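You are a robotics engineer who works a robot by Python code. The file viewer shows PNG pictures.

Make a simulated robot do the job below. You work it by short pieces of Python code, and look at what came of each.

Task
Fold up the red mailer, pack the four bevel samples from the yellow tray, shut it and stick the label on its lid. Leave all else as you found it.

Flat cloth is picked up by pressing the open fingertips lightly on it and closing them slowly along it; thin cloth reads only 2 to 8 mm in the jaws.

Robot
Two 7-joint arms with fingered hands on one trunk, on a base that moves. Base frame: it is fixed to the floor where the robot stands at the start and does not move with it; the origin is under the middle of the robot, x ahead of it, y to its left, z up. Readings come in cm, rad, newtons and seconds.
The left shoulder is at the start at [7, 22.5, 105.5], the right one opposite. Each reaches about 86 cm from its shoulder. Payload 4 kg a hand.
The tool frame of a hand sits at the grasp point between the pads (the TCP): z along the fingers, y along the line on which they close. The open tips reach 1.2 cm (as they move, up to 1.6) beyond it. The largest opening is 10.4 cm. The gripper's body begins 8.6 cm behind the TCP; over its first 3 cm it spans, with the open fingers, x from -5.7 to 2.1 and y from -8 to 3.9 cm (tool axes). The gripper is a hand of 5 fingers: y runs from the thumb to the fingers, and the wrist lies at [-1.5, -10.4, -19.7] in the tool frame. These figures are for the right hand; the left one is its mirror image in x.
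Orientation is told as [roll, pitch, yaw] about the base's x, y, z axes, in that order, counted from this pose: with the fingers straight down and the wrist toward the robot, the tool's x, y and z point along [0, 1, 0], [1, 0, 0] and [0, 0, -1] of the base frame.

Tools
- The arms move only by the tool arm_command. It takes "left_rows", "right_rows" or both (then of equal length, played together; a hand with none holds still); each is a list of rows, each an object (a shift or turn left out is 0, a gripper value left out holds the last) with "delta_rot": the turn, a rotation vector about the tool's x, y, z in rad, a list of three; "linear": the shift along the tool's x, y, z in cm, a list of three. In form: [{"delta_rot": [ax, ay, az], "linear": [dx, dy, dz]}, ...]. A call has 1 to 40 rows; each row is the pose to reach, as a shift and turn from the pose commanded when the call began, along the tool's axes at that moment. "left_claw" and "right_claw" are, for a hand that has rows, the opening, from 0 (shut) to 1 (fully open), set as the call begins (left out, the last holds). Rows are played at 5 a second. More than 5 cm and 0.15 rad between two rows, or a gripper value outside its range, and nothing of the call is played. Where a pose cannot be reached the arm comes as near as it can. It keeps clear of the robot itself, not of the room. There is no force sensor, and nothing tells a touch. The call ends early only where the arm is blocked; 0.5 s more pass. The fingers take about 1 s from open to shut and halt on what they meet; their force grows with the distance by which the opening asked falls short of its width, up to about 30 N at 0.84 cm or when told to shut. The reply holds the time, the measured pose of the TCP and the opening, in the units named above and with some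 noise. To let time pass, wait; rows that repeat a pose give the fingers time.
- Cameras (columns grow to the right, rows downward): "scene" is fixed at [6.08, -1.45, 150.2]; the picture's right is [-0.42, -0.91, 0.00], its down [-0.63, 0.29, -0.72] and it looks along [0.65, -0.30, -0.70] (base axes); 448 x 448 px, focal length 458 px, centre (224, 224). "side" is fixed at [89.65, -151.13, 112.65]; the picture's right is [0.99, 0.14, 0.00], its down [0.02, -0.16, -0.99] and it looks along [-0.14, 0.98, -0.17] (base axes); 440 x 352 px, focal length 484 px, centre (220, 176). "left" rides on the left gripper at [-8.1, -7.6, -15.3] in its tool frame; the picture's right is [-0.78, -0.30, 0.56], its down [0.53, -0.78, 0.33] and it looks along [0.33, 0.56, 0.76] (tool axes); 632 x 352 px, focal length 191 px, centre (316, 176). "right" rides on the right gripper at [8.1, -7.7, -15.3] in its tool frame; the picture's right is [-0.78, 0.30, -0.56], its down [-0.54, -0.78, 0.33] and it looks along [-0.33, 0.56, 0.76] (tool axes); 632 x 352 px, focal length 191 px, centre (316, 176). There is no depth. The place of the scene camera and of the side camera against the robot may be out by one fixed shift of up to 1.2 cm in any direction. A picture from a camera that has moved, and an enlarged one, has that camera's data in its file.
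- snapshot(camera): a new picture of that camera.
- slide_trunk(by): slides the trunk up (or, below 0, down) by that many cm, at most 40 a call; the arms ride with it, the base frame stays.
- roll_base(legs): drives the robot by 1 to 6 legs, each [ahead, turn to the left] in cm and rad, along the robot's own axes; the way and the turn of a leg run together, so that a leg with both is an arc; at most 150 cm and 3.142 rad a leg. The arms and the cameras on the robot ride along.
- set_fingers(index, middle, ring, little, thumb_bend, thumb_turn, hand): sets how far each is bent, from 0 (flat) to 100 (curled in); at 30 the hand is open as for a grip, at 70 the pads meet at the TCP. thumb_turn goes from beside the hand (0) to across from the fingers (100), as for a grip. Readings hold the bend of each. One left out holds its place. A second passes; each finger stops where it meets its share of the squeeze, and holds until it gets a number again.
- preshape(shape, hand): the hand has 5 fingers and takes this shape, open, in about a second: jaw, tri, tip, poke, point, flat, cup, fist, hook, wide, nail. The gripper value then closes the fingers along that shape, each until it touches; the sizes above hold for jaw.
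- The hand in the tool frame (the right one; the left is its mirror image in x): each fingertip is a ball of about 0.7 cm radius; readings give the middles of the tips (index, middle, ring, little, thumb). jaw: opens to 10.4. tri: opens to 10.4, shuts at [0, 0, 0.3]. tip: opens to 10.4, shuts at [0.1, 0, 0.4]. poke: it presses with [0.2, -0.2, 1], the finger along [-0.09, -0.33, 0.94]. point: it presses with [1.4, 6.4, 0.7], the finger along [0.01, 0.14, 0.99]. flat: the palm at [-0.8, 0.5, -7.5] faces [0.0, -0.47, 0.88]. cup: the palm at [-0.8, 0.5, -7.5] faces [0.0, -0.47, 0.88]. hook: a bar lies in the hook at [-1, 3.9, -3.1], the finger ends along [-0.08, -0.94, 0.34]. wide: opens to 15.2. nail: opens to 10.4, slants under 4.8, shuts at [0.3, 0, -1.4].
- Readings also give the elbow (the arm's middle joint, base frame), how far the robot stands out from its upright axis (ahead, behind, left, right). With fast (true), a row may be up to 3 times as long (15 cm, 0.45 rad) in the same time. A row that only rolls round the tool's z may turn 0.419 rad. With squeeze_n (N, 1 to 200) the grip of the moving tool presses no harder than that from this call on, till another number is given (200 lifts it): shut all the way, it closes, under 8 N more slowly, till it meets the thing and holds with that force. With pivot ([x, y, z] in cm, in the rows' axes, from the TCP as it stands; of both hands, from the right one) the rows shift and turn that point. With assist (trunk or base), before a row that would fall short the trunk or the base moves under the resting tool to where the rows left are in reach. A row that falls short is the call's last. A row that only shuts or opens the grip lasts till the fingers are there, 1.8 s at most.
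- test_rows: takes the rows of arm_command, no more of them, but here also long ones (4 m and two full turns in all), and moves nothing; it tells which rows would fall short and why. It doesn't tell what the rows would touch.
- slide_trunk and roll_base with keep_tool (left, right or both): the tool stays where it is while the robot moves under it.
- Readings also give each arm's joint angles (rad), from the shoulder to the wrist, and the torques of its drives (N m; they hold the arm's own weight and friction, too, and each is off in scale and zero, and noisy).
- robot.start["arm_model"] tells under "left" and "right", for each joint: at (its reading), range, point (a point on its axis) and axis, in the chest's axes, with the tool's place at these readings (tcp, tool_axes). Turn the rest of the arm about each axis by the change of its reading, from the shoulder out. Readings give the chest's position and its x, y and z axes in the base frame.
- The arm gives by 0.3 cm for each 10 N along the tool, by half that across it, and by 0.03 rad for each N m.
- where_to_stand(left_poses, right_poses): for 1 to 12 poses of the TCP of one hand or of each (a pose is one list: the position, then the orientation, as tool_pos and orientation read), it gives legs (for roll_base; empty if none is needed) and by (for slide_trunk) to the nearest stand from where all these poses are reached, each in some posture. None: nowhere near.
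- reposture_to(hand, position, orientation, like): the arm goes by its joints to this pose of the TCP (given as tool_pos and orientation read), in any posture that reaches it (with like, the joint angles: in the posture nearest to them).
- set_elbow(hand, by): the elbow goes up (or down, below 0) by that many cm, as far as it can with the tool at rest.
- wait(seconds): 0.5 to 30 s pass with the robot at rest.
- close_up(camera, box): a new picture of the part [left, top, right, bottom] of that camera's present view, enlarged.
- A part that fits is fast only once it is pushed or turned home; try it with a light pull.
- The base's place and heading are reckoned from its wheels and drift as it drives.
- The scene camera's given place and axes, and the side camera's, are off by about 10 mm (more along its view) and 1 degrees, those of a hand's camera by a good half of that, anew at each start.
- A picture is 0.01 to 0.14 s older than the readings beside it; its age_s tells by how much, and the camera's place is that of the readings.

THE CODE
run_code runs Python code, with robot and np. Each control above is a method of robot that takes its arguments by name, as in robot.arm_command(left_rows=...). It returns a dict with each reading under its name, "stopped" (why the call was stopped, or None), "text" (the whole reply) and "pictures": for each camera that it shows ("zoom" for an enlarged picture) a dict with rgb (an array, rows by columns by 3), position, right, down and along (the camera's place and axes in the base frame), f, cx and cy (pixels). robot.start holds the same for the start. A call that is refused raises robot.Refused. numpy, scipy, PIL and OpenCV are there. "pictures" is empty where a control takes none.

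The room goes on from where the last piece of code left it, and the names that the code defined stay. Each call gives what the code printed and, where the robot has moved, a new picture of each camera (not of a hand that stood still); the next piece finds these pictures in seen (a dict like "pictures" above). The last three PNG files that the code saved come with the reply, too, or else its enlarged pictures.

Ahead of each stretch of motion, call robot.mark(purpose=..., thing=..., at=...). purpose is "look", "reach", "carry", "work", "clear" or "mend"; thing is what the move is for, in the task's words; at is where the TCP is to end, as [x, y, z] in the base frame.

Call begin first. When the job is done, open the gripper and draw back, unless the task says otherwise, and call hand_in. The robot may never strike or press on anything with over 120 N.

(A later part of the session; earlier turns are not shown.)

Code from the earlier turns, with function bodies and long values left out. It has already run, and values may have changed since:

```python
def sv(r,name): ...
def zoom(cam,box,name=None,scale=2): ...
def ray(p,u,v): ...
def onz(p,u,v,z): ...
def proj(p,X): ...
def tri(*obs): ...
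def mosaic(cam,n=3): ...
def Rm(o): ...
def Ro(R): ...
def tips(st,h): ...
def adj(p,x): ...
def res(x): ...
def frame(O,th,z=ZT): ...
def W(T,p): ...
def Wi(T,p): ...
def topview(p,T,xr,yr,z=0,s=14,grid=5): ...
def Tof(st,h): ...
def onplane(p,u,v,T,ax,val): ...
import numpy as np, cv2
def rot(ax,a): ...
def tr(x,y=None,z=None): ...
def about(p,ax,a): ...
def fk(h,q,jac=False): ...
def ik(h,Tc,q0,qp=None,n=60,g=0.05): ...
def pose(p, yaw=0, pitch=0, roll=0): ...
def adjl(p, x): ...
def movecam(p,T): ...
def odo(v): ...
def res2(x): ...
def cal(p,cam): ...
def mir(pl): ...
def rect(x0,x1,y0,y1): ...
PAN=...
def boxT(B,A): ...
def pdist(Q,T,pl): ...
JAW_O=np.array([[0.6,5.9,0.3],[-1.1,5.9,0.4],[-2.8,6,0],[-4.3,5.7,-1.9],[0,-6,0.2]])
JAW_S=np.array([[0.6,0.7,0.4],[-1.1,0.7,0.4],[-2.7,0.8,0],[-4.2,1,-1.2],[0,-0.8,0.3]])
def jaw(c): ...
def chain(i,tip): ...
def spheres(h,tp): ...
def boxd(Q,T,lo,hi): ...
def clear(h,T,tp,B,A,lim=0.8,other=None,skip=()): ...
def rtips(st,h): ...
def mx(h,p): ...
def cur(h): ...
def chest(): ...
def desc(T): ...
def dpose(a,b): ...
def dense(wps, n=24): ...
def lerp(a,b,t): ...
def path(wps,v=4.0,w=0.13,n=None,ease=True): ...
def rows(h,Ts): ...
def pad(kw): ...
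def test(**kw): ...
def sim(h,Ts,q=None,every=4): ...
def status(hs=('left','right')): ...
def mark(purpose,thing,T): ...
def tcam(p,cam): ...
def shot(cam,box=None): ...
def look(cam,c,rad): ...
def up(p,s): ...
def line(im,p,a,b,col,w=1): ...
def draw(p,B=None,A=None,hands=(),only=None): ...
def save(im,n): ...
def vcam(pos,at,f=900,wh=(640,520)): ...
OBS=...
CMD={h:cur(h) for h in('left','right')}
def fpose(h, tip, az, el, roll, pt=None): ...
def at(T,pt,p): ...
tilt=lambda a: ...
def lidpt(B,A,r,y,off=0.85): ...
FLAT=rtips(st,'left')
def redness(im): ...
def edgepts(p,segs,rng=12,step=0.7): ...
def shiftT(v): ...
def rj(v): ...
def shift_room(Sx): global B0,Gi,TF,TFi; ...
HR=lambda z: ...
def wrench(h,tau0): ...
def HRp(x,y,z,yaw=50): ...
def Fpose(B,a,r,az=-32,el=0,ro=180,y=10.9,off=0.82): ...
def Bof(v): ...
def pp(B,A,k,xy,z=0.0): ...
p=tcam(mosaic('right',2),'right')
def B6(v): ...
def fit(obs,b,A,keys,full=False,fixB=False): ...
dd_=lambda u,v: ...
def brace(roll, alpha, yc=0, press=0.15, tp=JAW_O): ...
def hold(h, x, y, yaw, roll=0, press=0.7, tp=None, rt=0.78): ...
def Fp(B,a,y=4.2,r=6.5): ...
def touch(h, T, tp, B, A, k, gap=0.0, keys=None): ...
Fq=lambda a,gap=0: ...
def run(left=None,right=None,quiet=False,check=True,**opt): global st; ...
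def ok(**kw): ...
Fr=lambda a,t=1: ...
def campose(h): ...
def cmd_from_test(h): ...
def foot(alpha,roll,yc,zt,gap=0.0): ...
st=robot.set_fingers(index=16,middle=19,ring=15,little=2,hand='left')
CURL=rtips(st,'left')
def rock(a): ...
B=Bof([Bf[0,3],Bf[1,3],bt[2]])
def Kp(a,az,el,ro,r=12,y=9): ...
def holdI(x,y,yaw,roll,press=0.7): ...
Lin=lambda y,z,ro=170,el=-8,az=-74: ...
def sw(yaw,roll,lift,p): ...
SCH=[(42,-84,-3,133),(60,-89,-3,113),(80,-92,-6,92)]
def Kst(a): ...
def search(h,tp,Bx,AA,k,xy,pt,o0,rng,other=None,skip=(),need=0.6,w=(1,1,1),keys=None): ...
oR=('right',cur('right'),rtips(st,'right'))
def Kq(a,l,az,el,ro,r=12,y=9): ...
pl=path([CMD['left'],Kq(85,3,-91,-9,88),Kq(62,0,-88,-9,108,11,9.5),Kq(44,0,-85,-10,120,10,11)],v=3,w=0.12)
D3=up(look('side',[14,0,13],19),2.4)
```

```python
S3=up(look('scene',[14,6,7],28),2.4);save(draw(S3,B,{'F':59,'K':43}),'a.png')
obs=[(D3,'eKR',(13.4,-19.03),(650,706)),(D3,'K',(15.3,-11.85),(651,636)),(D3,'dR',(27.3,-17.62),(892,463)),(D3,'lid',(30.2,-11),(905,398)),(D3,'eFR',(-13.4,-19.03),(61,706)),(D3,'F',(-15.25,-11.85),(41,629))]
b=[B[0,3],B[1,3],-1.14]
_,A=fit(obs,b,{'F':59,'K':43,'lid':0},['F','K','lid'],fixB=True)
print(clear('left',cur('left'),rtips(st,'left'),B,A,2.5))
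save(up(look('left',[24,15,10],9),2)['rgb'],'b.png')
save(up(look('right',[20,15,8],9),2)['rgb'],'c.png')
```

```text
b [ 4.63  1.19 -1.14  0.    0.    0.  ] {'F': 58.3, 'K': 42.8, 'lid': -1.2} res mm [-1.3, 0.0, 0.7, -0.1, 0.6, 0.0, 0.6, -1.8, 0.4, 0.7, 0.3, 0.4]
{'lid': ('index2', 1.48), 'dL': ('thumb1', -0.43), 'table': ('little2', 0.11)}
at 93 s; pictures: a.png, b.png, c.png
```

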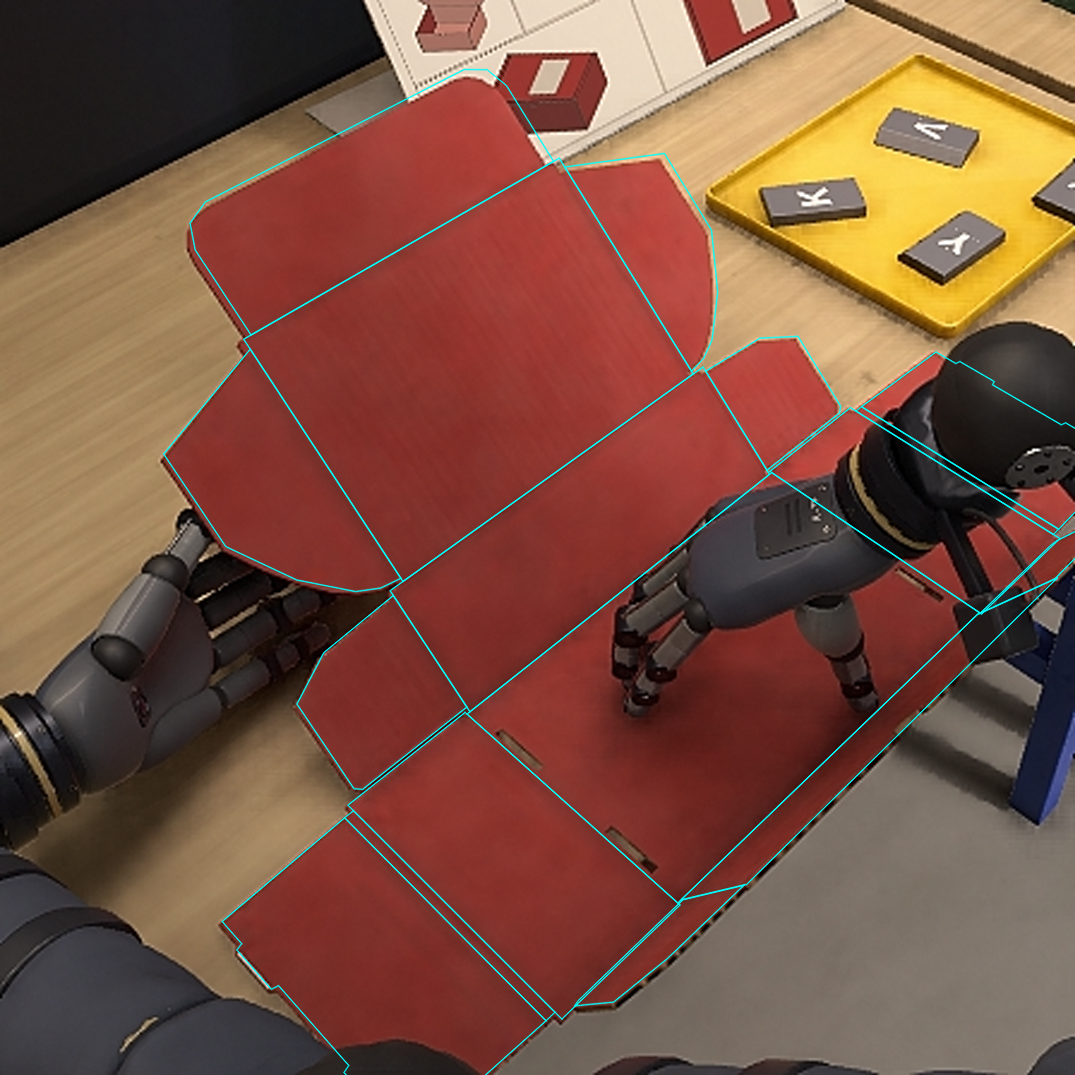

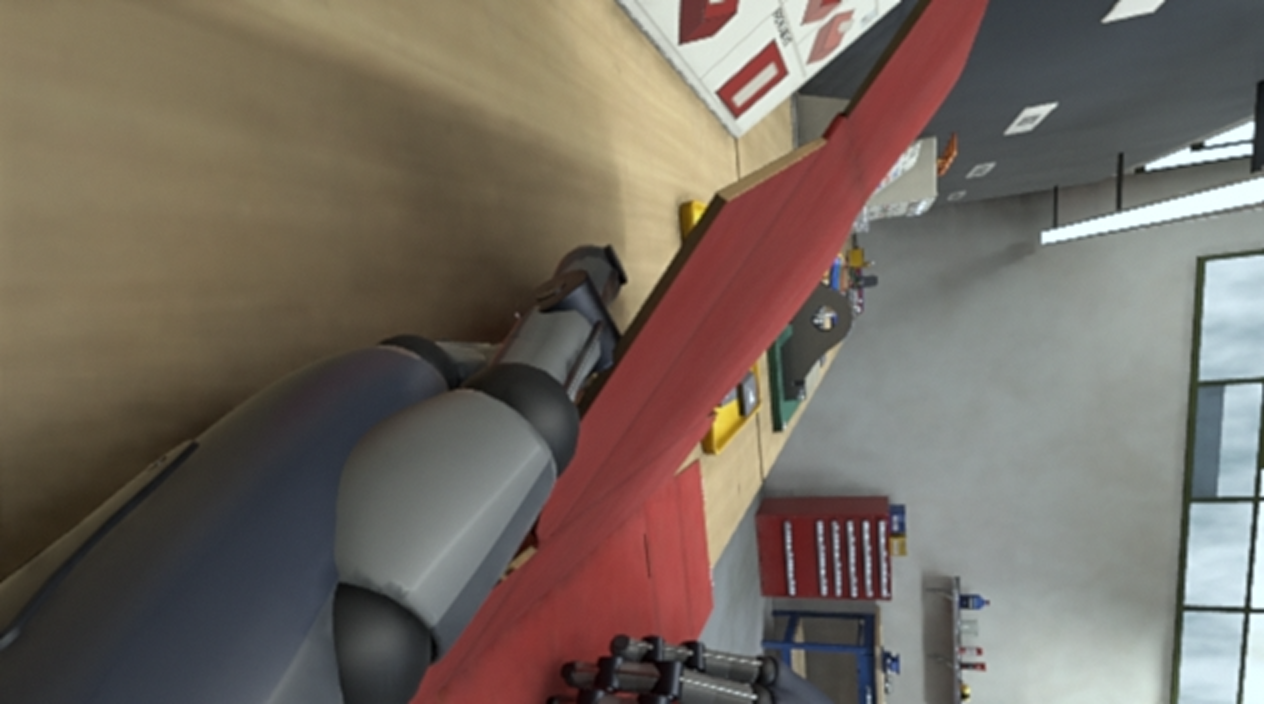

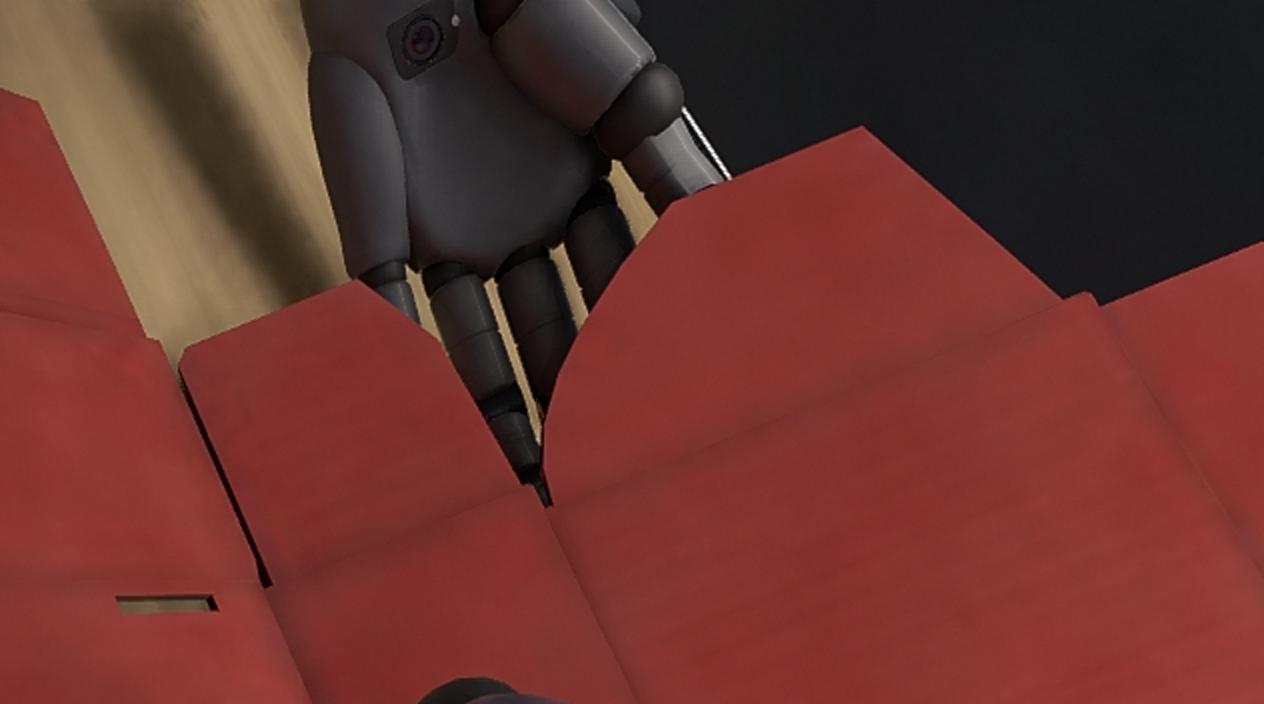

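```python
A0={'F':58.3,'K':42,'lid':-1}
def S_(**k): d=dict(A0);d.update(k);return d
oR=('right',cur('right'),rtips(st,'right'))
print('BL')
for K,ph in((42,0),(58,20),(56,50),(46,80),(41,105)):
    r_=search('left',CURL,B,S_(K=K,eKL=ph),'eKL',(12.2,17.9),CURL[1],[-80,-22,105],([-90,-80,-70],[-15,-25,-35],[70,90,105,120,140]),oR)
    print(K,ph,r_[1],r_[3],round(r_[0],2),Wi(boxT(B,S_(K=K,eKL=ph))['eKL'],W(r_[2],mx('left',CURL[:4]))).round(1).tolist())
print('FL')
for F,ph in((58,0),(78,20),(74,50),(64,80),(57,105)):
    r_=search('left',CURL,B,S_(F=F,eFL=ph,eKL=50),'eFL',(-12.0,17.9),CURL[1],[-40-ph*0.25,-15,130],([-20,-35,-50,-65],[-5,-15,-25],[90,110,130,150,170]),oR)
    print(F,ph,r_[1],r_[3],round(r_[0],2),Wi(boxT(B,S_(F=F,eFL=ph))['eFL'],W(r_[2],mx('left',CURL[:4]))).round(1).tolist())
```

```text
BL
42 0 (-80, -35, 140) {'table': ('little2', -0.59)} 2.77 [[14.3, 18.2, -1.5], [12.2, 17.9, -0.8], [10.6, 19.2, -0.9], [8.7, 22.4, -0.9]]
58 20 (-80, -25, 105) {} 0.05 [[14.4, 17.8, -0.9], [12.2, 17.9, -0.8], [10.9, 18.9, -2.1], [9.6, 21.5, -4.4]]
56 50 (-80, -25, 105) {} 0.03 [[14.4, 17.8, -0.8], [12.2, 17.9, -0.9], [10.9, 18.1, -2.5], [9.7, 19.1, -5.8]]
46 80 (-80, -25, 105) {} 0.08 [[14.4, 18.2, -0.8], [12.2, 17.9, -0.9], [11.1, 17.0, -2.4], [10.2, 16.1, -5.9]]
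41 105 (-80, -25, 105) {} 0.05 [[14.3, 18.4, -0.9], [12.2, 17.9, -0.8], [11.2, 16.4, -1.8], [10.4, 14.0, -4.6]]
FL
58 0 (-20, -5, 150) {} 0.45 [[-12.2, 20.0, -0.6], [-12.0, 17.9, -1.1], [-11.2, 17.0, -2.8], [-10.4, 16.5, -6.4]]
78 20 (-35, -5, 130) {} 0.23 [[-13.0, 19.8, -0.7], [-12.0, 17.9, -1.0], [-10.4, 17.4, -2.1], [-8.0, 17.5, -5.0]]
74 50 (-50, -25, 130) {} 0.1 [[-12.8, 19.9, -0.7], [-12.0, 17.9, -0.8], [-10.9, 17.0, -2.4], [-9.7, 16.4, -5.8]]
64 80 (-65, -15, 130) {} 0.07 [[-12.4, 20.0, -1.4], [-12.0, 17.9, -0.8], [-10.9, 16.4, -1.7], [-9.3, 14.5, -4.5]]
57 105 (-65, -15, 130) {} 0.03 [[-12.1, 19.5, -2.3], [-12.0, 17.9, -0.8], [-11.1, 16.1, -1.0], [-9.8, 13.0, -2.7]]
at 93 s; pictures: none, as the robot has not moved
```

```python
import inspect
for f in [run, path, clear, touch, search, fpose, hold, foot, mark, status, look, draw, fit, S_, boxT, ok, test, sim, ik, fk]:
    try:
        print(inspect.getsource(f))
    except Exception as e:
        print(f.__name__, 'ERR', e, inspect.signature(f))
print(PAN.keys())
print(b, A0)
status(('left','right'))
```

```text
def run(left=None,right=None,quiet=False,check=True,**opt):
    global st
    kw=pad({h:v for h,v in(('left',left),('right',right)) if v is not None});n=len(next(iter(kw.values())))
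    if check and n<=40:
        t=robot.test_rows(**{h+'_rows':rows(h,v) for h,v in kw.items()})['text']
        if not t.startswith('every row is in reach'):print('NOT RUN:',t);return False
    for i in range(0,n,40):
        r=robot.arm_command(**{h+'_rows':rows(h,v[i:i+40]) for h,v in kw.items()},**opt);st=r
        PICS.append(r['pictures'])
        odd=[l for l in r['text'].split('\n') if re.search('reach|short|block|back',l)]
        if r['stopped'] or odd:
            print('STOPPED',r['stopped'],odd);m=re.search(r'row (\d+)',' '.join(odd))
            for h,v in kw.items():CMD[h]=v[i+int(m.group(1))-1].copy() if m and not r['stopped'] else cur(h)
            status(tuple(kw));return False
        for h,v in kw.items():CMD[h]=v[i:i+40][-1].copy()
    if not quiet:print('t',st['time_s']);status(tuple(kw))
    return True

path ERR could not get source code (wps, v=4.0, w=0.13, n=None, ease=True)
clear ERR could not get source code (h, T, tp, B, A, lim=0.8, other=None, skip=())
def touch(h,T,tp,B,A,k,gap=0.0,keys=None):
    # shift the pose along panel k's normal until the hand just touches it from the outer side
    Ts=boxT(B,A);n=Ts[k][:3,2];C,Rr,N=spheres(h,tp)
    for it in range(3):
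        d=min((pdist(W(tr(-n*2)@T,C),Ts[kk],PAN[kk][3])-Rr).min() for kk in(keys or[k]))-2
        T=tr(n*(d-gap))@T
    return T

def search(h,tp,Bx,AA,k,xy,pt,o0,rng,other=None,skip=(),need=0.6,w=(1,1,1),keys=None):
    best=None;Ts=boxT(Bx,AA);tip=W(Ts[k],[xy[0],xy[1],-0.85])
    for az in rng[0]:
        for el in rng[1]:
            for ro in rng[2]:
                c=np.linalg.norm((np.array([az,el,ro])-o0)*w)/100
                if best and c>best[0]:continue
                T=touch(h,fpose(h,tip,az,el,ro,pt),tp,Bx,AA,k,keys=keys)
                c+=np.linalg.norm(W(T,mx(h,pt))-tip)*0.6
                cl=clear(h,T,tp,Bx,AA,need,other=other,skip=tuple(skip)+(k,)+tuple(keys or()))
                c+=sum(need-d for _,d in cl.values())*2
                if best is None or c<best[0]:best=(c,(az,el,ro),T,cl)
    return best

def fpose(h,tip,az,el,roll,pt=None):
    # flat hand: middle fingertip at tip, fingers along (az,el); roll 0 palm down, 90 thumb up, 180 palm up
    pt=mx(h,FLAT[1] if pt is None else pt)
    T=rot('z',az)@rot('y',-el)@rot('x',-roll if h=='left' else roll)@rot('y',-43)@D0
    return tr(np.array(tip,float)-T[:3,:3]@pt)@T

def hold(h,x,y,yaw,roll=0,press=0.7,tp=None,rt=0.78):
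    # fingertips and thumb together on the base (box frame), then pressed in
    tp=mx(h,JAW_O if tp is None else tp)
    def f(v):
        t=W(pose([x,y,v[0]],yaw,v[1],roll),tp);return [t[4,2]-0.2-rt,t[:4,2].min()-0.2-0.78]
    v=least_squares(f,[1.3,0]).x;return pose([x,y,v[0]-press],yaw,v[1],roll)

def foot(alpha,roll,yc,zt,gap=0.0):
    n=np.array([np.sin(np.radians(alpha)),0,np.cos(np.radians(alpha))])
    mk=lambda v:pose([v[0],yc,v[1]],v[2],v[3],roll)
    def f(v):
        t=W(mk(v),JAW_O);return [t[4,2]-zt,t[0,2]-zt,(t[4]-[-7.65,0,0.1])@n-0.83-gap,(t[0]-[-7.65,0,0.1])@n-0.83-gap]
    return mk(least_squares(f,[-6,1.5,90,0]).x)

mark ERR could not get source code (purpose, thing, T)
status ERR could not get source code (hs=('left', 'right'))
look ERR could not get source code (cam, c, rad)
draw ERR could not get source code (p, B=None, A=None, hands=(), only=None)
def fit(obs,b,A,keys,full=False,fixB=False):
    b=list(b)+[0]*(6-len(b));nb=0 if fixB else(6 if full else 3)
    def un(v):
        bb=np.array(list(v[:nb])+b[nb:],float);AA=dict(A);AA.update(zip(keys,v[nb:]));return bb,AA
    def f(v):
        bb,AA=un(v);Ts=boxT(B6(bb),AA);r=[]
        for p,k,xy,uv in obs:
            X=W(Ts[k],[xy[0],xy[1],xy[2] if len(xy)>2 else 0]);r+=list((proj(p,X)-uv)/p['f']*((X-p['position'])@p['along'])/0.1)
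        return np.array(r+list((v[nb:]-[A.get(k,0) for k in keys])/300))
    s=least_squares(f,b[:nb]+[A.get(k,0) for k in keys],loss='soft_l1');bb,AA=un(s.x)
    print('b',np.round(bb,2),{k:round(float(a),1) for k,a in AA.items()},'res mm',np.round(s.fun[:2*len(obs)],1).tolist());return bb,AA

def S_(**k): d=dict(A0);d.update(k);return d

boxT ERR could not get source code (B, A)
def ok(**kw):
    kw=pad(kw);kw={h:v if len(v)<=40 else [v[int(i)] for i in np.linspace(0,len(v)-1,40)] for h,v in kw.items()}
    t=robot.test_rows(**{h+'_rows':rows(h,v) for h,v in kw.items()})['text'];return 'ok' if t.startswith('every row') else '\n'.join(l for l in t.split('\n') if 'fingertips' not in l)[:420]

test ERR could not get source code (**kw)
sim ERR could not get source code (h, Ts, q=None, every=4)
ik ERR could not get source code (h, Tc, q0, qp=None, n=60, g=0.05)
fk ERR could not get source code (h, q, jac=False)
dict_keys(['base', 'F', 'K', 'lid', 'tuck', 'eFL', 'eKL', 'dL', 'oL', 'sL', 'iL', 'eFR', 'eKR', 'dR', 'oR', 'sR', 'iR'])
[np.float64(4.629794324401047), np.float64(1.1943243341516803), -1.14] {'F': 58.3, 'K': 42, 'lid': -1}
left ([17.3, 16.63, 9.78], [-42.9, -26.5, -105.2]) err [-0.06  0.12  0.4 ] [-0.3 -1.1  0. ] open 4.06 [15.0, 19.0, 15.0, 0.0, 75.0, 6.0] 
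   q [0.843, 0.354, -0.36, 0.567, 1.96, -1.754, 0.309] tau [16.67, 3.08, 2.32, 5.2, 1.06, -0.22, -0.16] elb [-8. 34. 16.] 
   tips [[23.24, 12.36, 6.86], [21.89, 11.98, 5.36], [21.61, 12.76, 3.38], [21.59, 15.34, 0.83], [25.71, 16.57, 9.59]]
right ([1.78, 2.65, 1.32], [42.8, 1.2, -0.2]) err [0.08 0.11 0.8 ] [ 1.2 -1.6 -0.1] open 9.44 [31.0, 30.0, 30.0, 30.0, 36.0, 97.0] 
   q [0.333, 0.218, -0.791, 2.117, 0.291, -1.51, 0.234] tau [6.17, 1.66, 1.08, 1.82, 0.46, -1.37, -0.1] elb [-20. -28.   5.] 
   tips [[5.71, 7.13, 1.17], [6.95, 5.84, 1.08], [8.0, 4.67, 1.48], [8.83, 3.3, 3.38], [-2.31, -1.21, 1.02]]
at 93 s; pictures: none, as the robot has not moved
```

```python
ps=shot('scene');pd=shot('side');pl=shot('left');pr=shot('right')
save(up(ps,2)['rgb'] if isinstance(up(ps,2),dict) else up(ps,2),'a.png')
p=look('side',[8,0,5],26);save(draw(p,B,A0,hands=('left','right')),'b.png')
p=look('scene',[8,2,2],32);save(draw(p,B,A0,hands=('left','right')),'c.png')
for k,v in PAN.items():print(k,v)
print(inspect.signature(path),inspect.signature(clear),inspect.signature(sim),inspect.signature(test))
print(OBS)
```

```text
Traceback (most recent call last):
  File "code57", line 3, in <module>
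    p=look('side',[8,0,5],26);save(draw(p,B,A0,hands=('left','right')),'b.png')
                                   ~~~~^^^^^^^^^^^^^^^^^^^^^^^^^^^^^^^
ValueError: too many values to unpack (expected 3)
at 93 s; pictures: a.png
```

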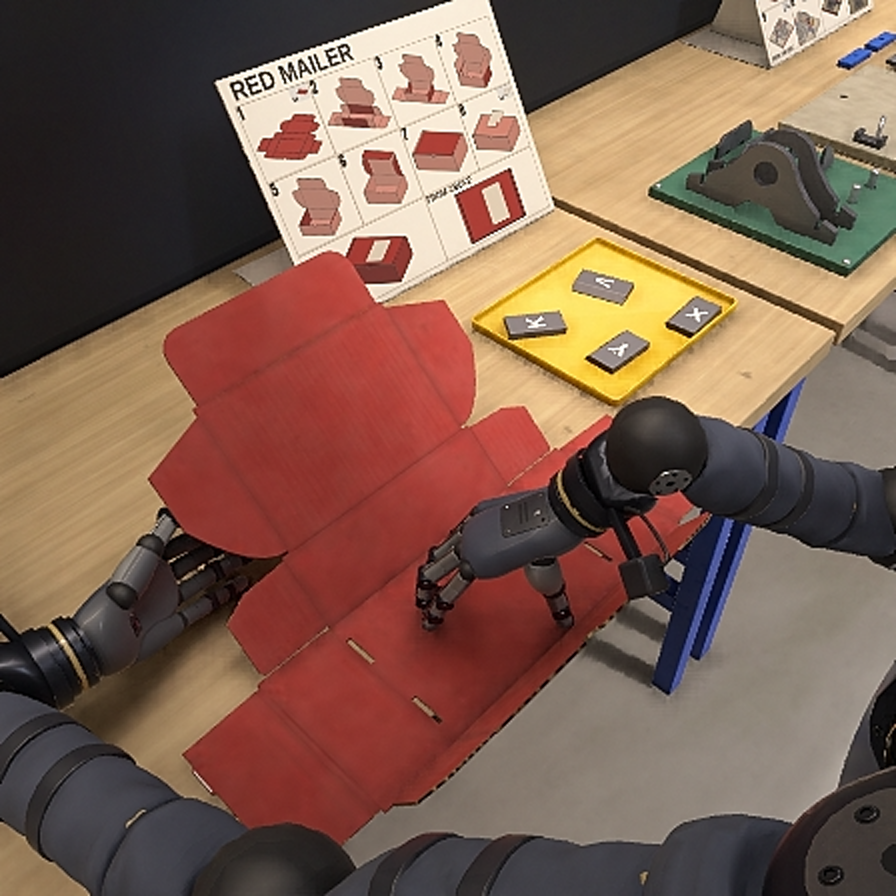

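```python
import dis
for k,v in PAN.items():print(k,v)
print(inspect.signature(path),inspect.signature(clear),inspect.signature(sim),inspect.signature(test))
print(OBS)
print(oR if 'oR' in globals() else None)
p=look('side',[8,0,5],26);save(draw(p,B,A0,hands=(('left',cur('left'),CURL),('right',cur('right'),JAW_O))),'b.png')
p=look('scene',[8,2,2],32);save(draw(p,B,A0,hands=(('left',cur('left'),CURL),('right',cur('right'),JAW_O))),'c.png')
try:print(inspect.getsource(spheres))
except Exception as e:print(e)
print(CURL,JAW_O,JAW_S,FLAT)
```

```text
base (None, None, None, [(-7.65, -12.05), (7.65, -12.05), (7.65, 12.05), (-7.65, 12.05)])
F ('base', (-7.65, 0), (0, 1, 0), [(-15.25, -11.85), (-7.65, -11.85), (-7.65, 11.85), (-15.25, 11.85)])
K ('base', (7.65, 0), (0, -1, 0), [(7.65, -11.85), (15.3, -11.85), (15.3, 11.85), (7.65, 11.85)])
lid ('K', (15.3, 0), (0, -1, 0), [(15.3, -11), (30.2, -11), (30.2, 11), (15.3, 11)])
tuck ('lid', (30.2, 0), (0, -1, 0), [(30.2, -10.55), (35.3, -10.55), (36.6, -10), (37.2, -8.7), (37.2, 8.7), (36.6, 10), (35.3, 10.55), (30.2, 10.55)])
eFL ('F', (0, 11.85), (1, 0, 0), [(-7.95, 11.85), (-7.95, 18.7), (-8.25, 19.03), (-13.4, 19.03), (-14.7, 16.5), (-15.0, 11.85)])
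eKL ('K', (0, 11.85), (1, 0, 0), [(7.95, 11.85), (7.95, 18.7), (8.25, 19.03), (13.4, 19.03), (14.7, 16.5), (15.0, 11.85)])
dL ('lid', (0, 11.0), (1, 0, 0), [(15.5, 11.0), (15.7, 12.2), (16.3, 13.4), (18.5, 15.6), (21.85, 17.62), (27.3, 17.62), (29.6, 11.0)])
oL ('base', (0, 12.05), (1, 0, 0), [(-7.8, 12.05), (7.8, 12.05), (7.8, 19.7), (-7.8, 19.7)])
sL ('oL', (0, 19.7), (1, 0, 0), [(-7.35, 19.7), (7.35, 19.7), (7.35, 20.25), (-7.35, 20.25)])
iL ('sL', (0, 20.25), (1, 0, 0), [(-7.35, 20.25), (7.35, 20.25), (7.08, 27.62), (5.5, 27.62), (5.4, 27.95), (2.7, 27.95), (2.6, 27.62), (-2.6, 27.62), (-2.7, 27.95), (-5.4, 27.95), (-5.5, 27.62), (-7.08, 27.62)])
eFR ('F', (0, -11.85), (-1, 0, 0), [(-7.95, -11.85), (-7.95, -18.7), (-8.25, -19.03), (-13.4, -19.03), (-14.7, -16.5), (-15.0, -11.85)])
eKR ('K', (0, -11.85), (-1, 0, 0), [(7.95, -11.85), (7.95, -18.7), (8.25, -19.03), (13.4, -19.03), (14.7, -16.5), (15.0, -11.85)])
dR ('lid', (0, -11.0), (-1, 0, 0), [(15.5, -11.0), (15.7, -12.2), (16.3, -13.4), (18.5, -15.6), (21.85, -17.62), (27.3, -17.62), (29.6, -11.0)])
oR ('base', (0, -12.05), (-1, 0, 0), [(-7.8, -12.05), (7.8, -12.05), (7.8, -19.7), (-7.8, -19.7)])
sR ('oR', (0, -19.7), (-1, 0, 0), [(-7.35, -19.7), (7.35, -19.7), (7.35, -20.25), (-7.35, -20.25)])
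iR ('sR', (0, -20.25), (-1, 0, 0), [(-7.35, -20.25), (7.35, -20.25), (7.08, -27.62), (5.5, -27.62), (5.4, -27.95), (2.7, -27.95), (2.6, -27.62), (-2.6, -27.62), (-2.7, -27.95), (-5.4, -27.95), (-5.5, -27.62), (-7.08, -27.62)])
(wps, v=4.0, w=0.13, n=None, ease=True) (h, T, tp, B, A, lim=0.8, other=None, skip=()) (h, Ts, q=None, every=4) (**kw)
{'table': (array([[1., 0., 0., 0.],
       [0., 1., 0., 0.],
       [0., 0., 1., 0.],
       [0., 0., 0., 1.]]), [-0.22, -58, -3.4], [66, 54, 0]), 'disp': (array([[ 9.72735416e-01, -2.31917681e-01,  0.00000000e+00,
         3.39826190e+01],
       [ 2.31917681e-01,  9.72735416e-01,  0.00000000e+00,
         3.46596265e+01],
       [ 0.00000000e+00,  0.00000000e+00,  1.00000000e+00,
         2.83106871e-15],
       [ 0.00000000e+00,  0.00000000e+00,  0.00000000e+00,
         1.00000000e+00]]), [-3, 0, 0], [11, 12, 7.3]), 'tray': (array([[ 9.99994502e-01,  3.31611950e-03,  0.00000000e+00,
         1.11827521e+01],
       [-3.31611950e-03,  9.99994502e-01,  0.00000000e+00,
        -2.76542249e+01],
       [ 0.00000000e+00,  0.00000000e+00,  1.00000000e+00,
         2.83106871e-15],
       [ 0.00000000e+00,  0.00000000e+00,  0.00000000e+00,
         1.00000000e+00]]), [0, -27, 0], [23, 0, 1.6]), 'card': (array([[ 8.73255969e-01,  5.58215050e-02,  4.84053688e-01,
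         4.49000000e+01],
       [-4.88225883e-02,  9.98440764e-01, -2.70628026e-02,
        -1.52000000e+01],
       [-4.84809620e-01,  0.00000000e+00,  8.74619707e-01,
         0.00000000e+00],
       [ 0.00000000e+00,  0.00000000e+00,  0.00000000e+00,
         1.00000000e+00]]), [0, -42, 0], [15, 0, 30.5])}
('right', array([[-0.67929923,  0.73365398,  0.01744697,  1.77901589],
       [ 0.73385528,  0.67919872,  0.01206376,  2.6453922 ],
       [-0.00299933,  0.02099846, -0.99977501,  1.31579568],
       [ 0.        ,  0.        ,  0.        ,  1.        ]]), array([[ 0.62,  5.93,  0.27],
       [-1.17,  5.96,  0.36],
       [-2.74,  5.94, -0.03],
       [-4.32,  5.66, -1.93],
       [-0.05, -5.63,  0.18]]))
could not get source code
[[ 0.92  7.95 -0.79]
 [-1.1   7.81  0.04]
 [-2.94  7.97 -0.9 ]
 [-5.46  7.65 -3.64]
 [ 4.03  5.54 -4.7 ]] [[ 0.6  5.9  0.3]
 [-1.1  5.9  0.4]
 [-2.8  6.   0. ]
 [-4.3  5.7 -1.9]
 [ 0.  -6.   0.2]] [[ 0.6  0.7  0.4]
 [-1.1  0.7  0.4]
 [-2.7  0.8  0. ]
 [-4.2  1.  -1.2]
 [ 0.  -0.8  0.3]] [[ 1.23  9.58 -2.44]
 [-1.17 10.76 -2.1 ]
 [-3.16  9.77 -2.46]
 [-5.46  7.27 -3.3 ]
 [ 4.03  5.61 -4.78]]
at 93 s; pictures: b.png, c.png
```

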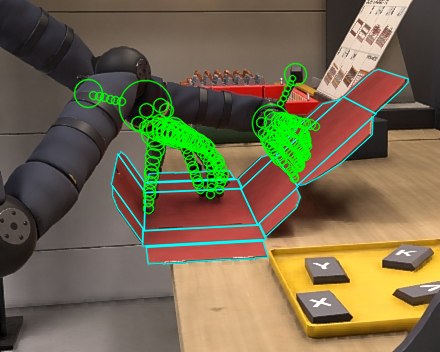

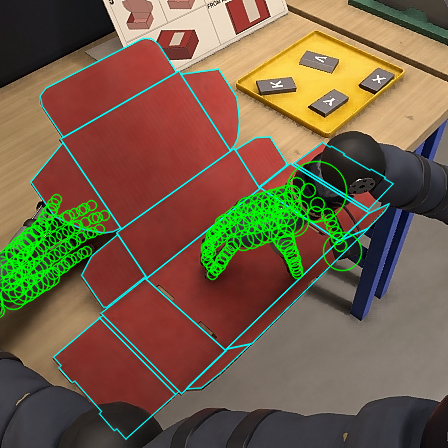

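```python
C,Rr,N=spheres('left',CURL);print(len(C),sorted(set(N)))
def imposed(h,T,tp,Bx,AA,key,rng,keys):
    # least angle of 'key' at which the hand does not penetrate these panels
    C,Rr,N=spheres(h,tp);P=W(T,C);best=None
    for a in rng[::-1]:
        A_=dict(AA);A_[key]=a;Ts=boxT(Bx,A_)
        d=[(pdist(P,Ts[k],PAN[k][3])-Rr) for k in keys];m=[x.min() for x in d];i=int(np.argmin(m))
        if m[i]<0:return a,keys[i],N[int(d[i].argmin())]
    return None
o=(-80,-25,105)
EK=[]
for K_,ph in[(58,0),(58,20),(56,50),(50,80),(44,105),(42,118)]:
    AA=S_(K=K_,eKL=ph);Ts=boxT(B,AA)
    T=touch('left',fpose('left',W(Ts['eKL'],[12.2,17.7,-0.85]),*o,CURL[1]),CURL,B,AA,'eKL')
    EK.append(T);print(K_,ph,W(T,mx('left',CURL[1])).round(1),clear('left',T,CURL,B,AA,1.0,other=oR))
T0=CMD['left']
for T in path([T0,tr([0,0,0.8])@lerp(T0,EK[1],0.15),EK[1]],v=1.5):
    print(W(T,mx('left',CURL[1])).round(1),imposed('left',T,CURL,B,S_(eKL=15),'K',np.arange(30,90,1.),['K','lid','dL','eKL']),clear('left',T,CURL,B,S_(K=85),0.8,other=oR))
```

```text
185 [np.str_('cam'), np.str_('cuff'), np.str_('index0'), np.str_('index1'), np.str_('index2'), np.str_('little0'), np.str_('little1'), np.str_('little2'), np.str_('middle0'), np.str_('middle1'), np.str_('middle2'), np.str_('palm'), np.str_('ring0'), np.str_('ring1'), np.str_('ring2'), np.str_('thenar'), np.str_('thumb0'), np.str_('thumb1'), np.str_('thumb2'), np.str_('wrist')]
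58 0 [15.7 18.7  3.5] {'eKL': ('middle2', 0.0), 'table': ('little2', -0.51)}
58 20 [14.  18.6  4.6] {'eKL': ('middle2', -0.0), 'table': ('little2', 0.58)}
56 50 [11.9 17.3  6.1] {'eKL': ('index2', 0.02)}
50 80 [11.2 14.8  7.2] {'eKL': ('index2', 0.05)}
44 105 [11.7 12.2  7.5] {'eKL': ('middle2', 0.0)}
42 118 [12.1 10.9  7.3] {'eKL': ('middle2', -0.0)}
[21.4 12.2  5.2] (np.float64(45.0), 'dL', np.str_('thumb1')) {'table': ('little2', -0.01)}
[20.6 12.9  5.6] (np.float64(49.0), 'dL', np.str_('thumb1')) {'table': ('little2', 0.46)}
[19.5 13.8  5.5] (np.float64(51.0), 'dL', np.str_('thumb2')) {'table': ('little2', 0.57)}
[18.5 14.7  5.5] (np.float64(52.0), 'dL', np.str_('thumb2')) {'table': ('little2', 0.67)}
[17.4 15.7  5.4] (np.float64(52.0), 'dL', np.str_('index2')) {'table': ('little2', 0.75)}
[16.4 16.6  5.2] (np.float64(52.0), 'eKL', np.str_('middle2')) {'table': ('little2', 0.78)}
[15.4 17.5  5. ] (np.float64(56.0), 'eKL', np.str_('middle2')) {'table': ('little2', 0.75)}
[14.5 18.2  4.8] (np.float64(61.0), 'eKL', np.str_('middle2')) {'eKL': ('middle2', 0.64), 'table': ('little2', 0.66)}
[14.  18.6  4.6] (np.float64(64.0), 'eKL', np.str_('middle2')) {'eKL': ('middle2', 0.15), 'table': ('little2', 0.58)}
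at 93 s; pictures: none, as the robot has not moved
```

```python
wp=[T0,tr([0,0,0.8])@lerp(T0,EK[1],0.15),tr([0,0,0.2])@EK[1],EK[2],EK[3],EK[4],EK[5]]
P=path(wp,v=1.6)
print(len(P),ok(left=P))
if ok(left=P)=='ok':
    mark('work','back-left ear of the red mailer',P[-1])
    run(left=P)
    p=look('scene',[8,10,4],18);save(draw(p,B,S_(K=44,eKL=112),only=['K','eKL','base','lid']),'c.png')
```

```text
15 ok
t 96.1
left ([6.59, 14.32, 11.91], [-31.4, -26.7, -82.0]) err [-0.07  0.17  0.01] [-0.4 -1.3  0.2] open 4.04 [15.0, 22.0, 15.0, 0.0, 75.0, 6.0] 
   q [0.429, 0.646, -0.318, 1.583, 1.873, -1.435, 0.625] tau [11.08, 6.45, 4.44, 4.65, 0.81, 0.5, -0.1] elb [-20.  42.  12.] 
   tips [[13.37, 10.97, 9.26], [11.62, 10.95, 7.82], [12.32, 12.37, 5.75], [12.7, 15.57, 4.08], [14.84, 14.2, 13.51]]
at 96 s; pictures: scene, left, side, c.png
```

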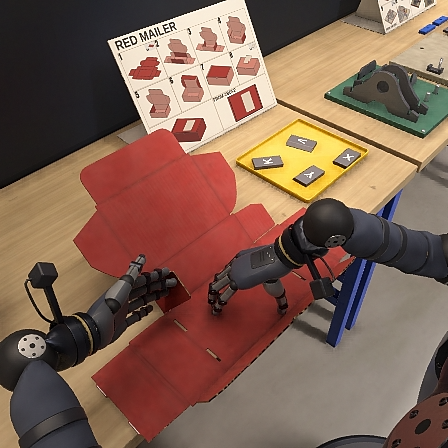

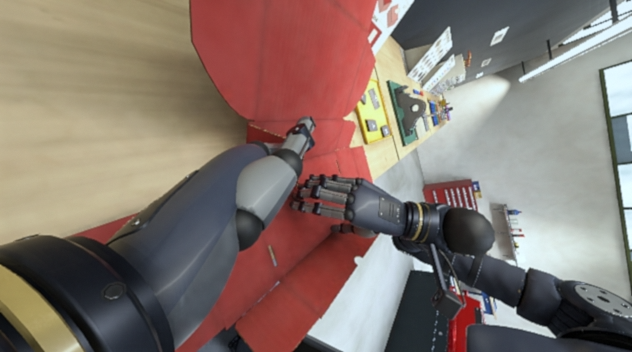

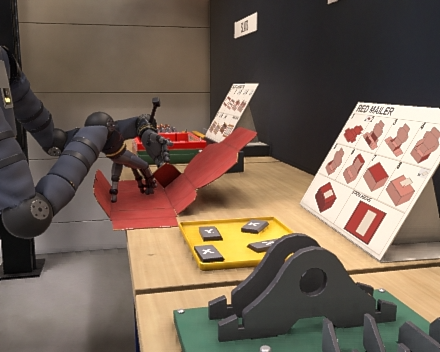

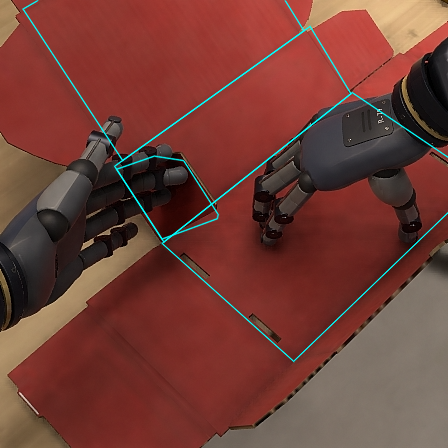

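```python
A0.update(eKL=52,K=41)
EF=[]
for F_,ph,o in[(58,0,(-30,-8,140)),(76,20,(-35,-8,132)),(74,50,(-50,-20,130)),(66,80,(-62,-18,130)),(59,105,(-68,-15,130)),(58,118,(-72,-15,130))]:
    AA=S_(F=F_,eFL=ph);Ts=boxT(B,AA)
    T=touch('left',fpose('left',W(Ts['eFL'],[-12.2,17.7,-0.85]),*o,CURL[1]),CURL,B,AA,'eFL')
    EF.append(T);print(F_,ph,W(T,mx('left',CURL[1])).round(1),clear('left',T,CURL,B,AA,1.0,other=oR))
Ta=fpose('left',[9.5,20,7.5],-76,-22,110,CURL[1]);Tb=fpose('left',[0,24.5,6.5],-52,-15,128,CURL[1]);Tc=fpose('left',[-7.2,23,4.6],-34,-9,138,CURL[1])
wp=[CMD['left'],Ta,Tb,Tc,tr([-0.6,0,0])@EF[0]]
P1=path(wp,v=3.5)
for T in P1:print(W(T,mx('left',CURL[1])).round(1),clear('left',T,CURL,B,A0,1.0,other=oR))
P2=path([P1[-1]]+EF[1:],v=1.6)
print(len(P1),len(P2),ok(left=P1+P2))
sim('left',P1+P2)
```

```text
58 0 [-6.6 19.1  3. ] {'eFL': ('index2', 0.14)}
76 20 [-2.8 19.1  4.7] {'eFL': ('index2', 0.17)}
74 50 [-0.1 17.5  5.6] {'eFL': ('middle2', 0.0), 'oL': ('little2', 0.97)}
66 80 [ 0.5 15.   6.5] {'eFL': ('middle2', 0.0)}
59 105 [-0.1 12.4  7. ] {'eFL': ('middle2', 0.0)}
58 118 [-0.5 11.2  6.9] {'eFL': ('ring2', 0.0)}
[11.8 12.5  7.3] {'eKL': ('ring1', -0.87)}
[11.3 15.2  7.4] {'eKL': ('ring2', -0.72)}
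[10.4 18.4  7.5] {'eKL': ('middle2', 0.93)}
[ 8.6 20.8  7.4] {}
[ 6.8 22.   7.3] {}
[ 5.  23.   7.1] {}
[ 3.2 23.7  6.8] {}
[ 1.3 24.3  6.6] {}
[-0.8 24.6  6.4] {}
[-3.4 24.5  6. ] {}
[-5.8 24.   5.5] {}
[-7.2 23.   4.6] {}
[-7.2 20.6  3.6] {}
[-7.2 19.1  3. ] {'eFL': ('index2', 0.6)}
14 11 ok
0 [ 0.42  0.67 -0.3   1.57  1.9  -1.46  0.63] 0.0 elb [-21.  42.  12.] wr [ 9. 37. 18.]
4 [-0.01  0.85  0.02  1.69  2.13 -1.36  0.65] 0.0 elb [-32.  47.  14.] wr [-1. 47. 15.]
8 [-0.66  0.67  0.43  2.03  2.21 -1.06  0.74] 0.0 elb [-48.  43.  14.] wr [-17.  46.  12.]
12 [-0.95  0.18  0.38  2.2   2.18 -0.9   0.56] 0.0 elb [-58.  28.  15.] wr [-30.  35.   6.]
16 [-0.83  0.26  0.32  2.2   2.09 -0.85  0.59] 0.0 elb [-55.  31.  13.] wr [-25.  35.   6.]
20 [-0.58  0.72  0.23  2.19  1.95 -0.86  1.  ] 0.0 elb [-45.  44.  14.] wr [-15.  38.  14.]
24 [-0.25  0.75 -0.02  2.02  2.08 -1.12  0.89] 0.0 elb [-38.  44.  11.] wr [-7. 37. 12.]
at 98 s; pictures: scene, side
```

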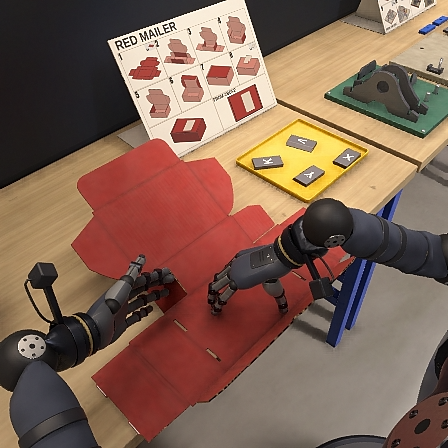

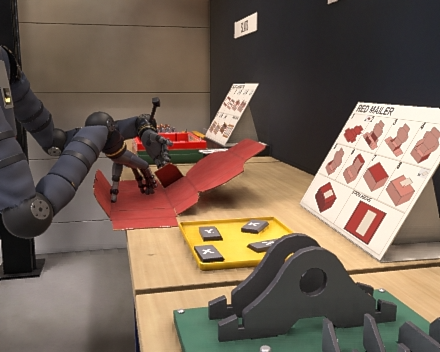

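```python
p=look('side',[18,0,6],22);save(draw(p,B,S_(K=28,eKL=112),only=['K','eKL','eKR','base','lid','tuck','F']),'b.png')
p=look('scene',[10,12,4],14);save(draw(p,B,S_(K=28,eKL=112),only=['K','eKL','base','lid']),'c.png')
```

```text
at 100 s; pictures: b.png, c.png
```

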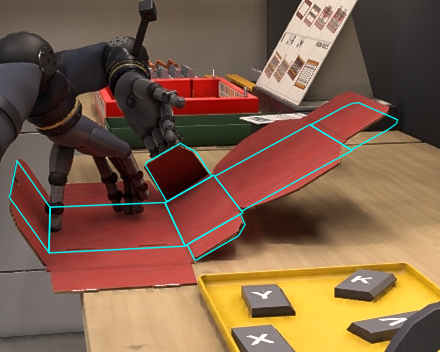

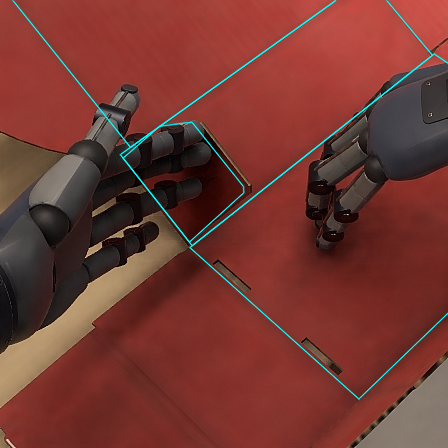

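```python
ims=[]
for i in range(2):
    p=look('side',[4,-5,3],15);ims.append(np.array(draw(p,B,S_(K=30,eKL=112),only=['K','eKR','base','oR','iR','F','eFR'])))
    print(p.keys())
save(np.hstack(ims),'b.png')
p=shot('right');save(draw(p,B,S_(K=30,eKL=112)),'c.png')
r=robot.snapshot(camera='scene');print(r['text'])
```

```text
dict_keys(['position', 'right', 'down', 'along', 'f', 'cx', 'cy', 'age_s', 'rgb'])
dict_keys(['position', 'right', 'down', 'along', 'f', 'cx', 'cy', 'age_s', 'rgb'])
taken
at 103 s; pictures: b.png, c.png
```

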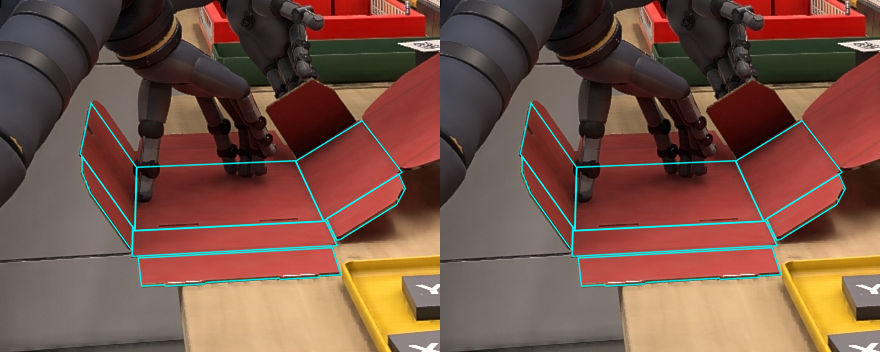

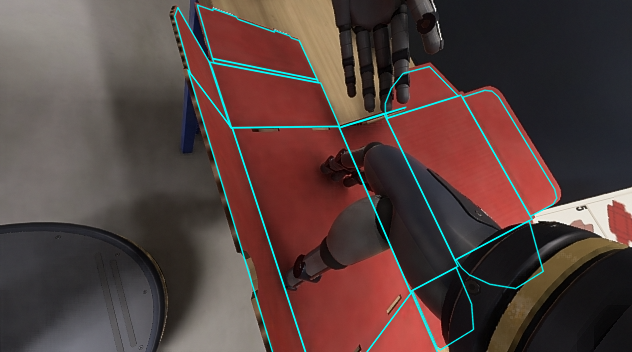

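```python
mark('reach','front-left ear of the red mailer',P1[-1])
if run(left=P1):
    mark('work','front-left ear of the red mailer',P2[-1])
    run(left=P2)
p=look('scene',[4,10,4],18);save(draw(p,B,S_(F=58,eFL=116),only=['K','eKL','base','F','eFL']),'c.png')
p=look('side',[8,0,5],20);save(draw(p,B,S_(F=58,eFL=116),only=['K','eKL','base','F','eFL','lid']),'b.png')
```

```text
t 106.0
left ([-12.95, 19.4, 8.13], [3.8, -37.1, -126.5]) err [-0.16 -0.02 -0.42] [-0.4 -1.2  0.3] open 4.07 [16.0, 19.0, 15.0, 0.0, 75.0, 6.0] 
   q [-0.946, 0.138, 0.314, 2.169, 2.196, -0.883, 0.473] tau [-6.24, 2.67, 1.6, 6.23, 0.61, -0.4, -0.05] elb [-58.  27.  15.] 
   tips [[-6.65, 21.0, 3.76], [-7.24, 19.17, 2.68], [-8.26, 18.67, 0.92], [-10.79, 19.12, -1.64], [-8.66, 25.93, 5.02]]
t 108.8
left ([-5.22, 14.6, 12.29], [-30.2, -36.7, -110.5]) err [-0.17  0.19 -0.23] [-0.5 -1.   0.4] open 4.02 [16.0, 19.0, 14.0, 0.0, 75.0, 6.0] 
   q [-0.258, 0.773, -0.038, 2.018, 2.119, -1.087, 0.834] tau [3.8, 8.12, 3.47, 4.8, 0.89, 0.17, -0.09] elb [-37.  45.  12.] 
   tips [[1.0, 12.17, 8.2], [-0.08, 11.44, 7.23], [-1.25, 12.11, 5.03], [-2.55, 14.66, 2.64], [2.72, 16.8, 10.58]]
at 109 s; pictures: scene, left, side, c.png, b.png
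```

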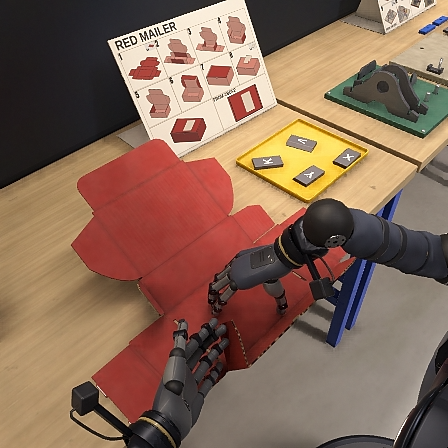

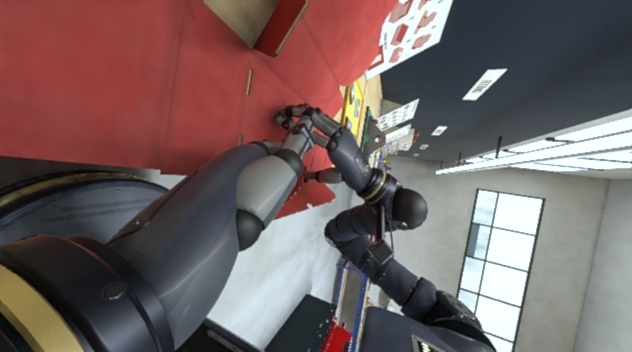

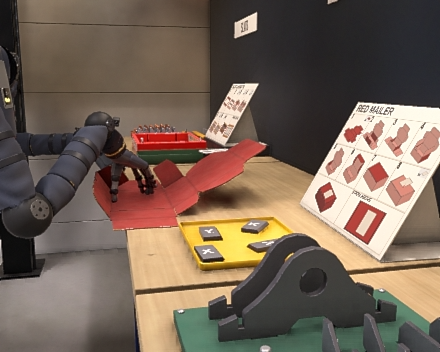

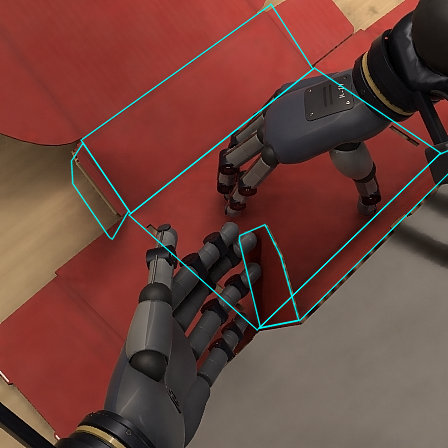

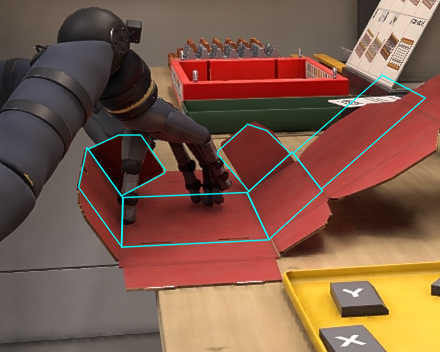

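```python
import time
A0.update(K=30,eKL=56,eFL=54,F=57)
print(W(B,[-7.8,19.7,0]),W(B,[-7.3,21,0]),W(B,[-7.08,27.6,0]))
def side_state(th):
    return S_(oL=th,eFL=max(54,min(120,th+15)),eKL=max(56,min(130,th+20)))
t0=time.time();SW=[]
for th,xy,o in[(0,(-6.5,19.0),(-12,0,165)),(12,(-6.5,19),(-12,-2,163)),(30,(-5.6,19),(-15,-5,155)),(55,(-4.8,18.8),(-22,-8,138)),(80,(-4.2,18.6),(-30,-10,118)),(104,(-4.0,18.4),(-36,-12,100))]:
    AA=side_state(th);Ts=boxT(B,AA)
    T=touch('left',fpose('left',W(Ts['oL'],[xy[0],xy[1],-0.85]),*o,CURL[1]),CURL,B,AA,'oL',keys=['oL','sL','iL'])
    SW.append(T);print(th,W(T,mx('left',CURL)).round(1).tolist(),clear('left',T,CURL,B,AA,1.0,other=oR),clear('right',cur('right'),JAW_O,B,AA,1.5,skip=('base','table','F')))
print(time.time()-t0)
```

```text
[-2.77631771 21.04576017  0.        ] [-2.25052636 22.33554443  0.        ] [-1.89912583 28.92985392  0.        ]
0 [[-1.5, 22.5, -0.9], [-1.5, 20.3, -0.7], [-2.3, 18.9, -2.0], [-4.8, 17.4, -4.3], [-5.1, 26.7, -1.2]] {'oL': ('middle2', 0.0), 'sL': ('middle2', 0.26), 'iL': ('index2', 0.16), 'table': ('middle2', 0.55)} {}
12 [[-1.5, 22.5, 0.7], [-1.5, 20.3, 0.7], [-2.4, 19.0, -0.5], [-4.9, 17.6, -2.9], [-5.1, 26.7, 0.6]] {'oL': ('middle2', 0.0), 'sL': ('middle2', 0.26), 'iL': ('index2', 0.52), 'table': ('index2', 0.73)} {}
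30 [[-0.5, 22.0, 3.1], [-0.6, 19.8, 2.9], [-1.6, 18.7, 1.4], [-4.2, 17.8, -1.1], [-3.9, 26.3, 3.7]] {'oL': ('middle2', -0.0), 'sL': ('middle2', 0.26), 'iL': ('middle2', 0.67)} {}
55 [[0.6, 19.8, 6.0], [0.2, 17.9, 5.2], [-0.9, 17.4, 3.4], [-3.4, 17.7, 0.7], [-2.2, 24.3, 7.8]] {'oL': ('middle2', 0.0), 'sL': ('middle2', 0.4), 'iL': ('middle2', 0.85)} {}
80 [[1.3, 16.7, 7.9], [0.7, 15.3, 6.4], [-0.1, 15.6, 4.5], [-2.2, 17.2, 1.9], [-0.9, 20.9, 10.8]] {'oL': ('middle2', -0.0), 'sL': ('middle2', 0.55)} {}
104 [[1.4, 13.5, 8.4], [0.9, 12.6, 6.5], [0.4, 13.5, 4.7], [-1.0, 16.1, 2.4], [-0.6, 17.1, 12.1]] {'oL': ('middle2', -0.0), 'sL': ('middle2', 0.72)} {}
0.09567809104919434
at 109 s; pictures: none, as the robot has not moved
```

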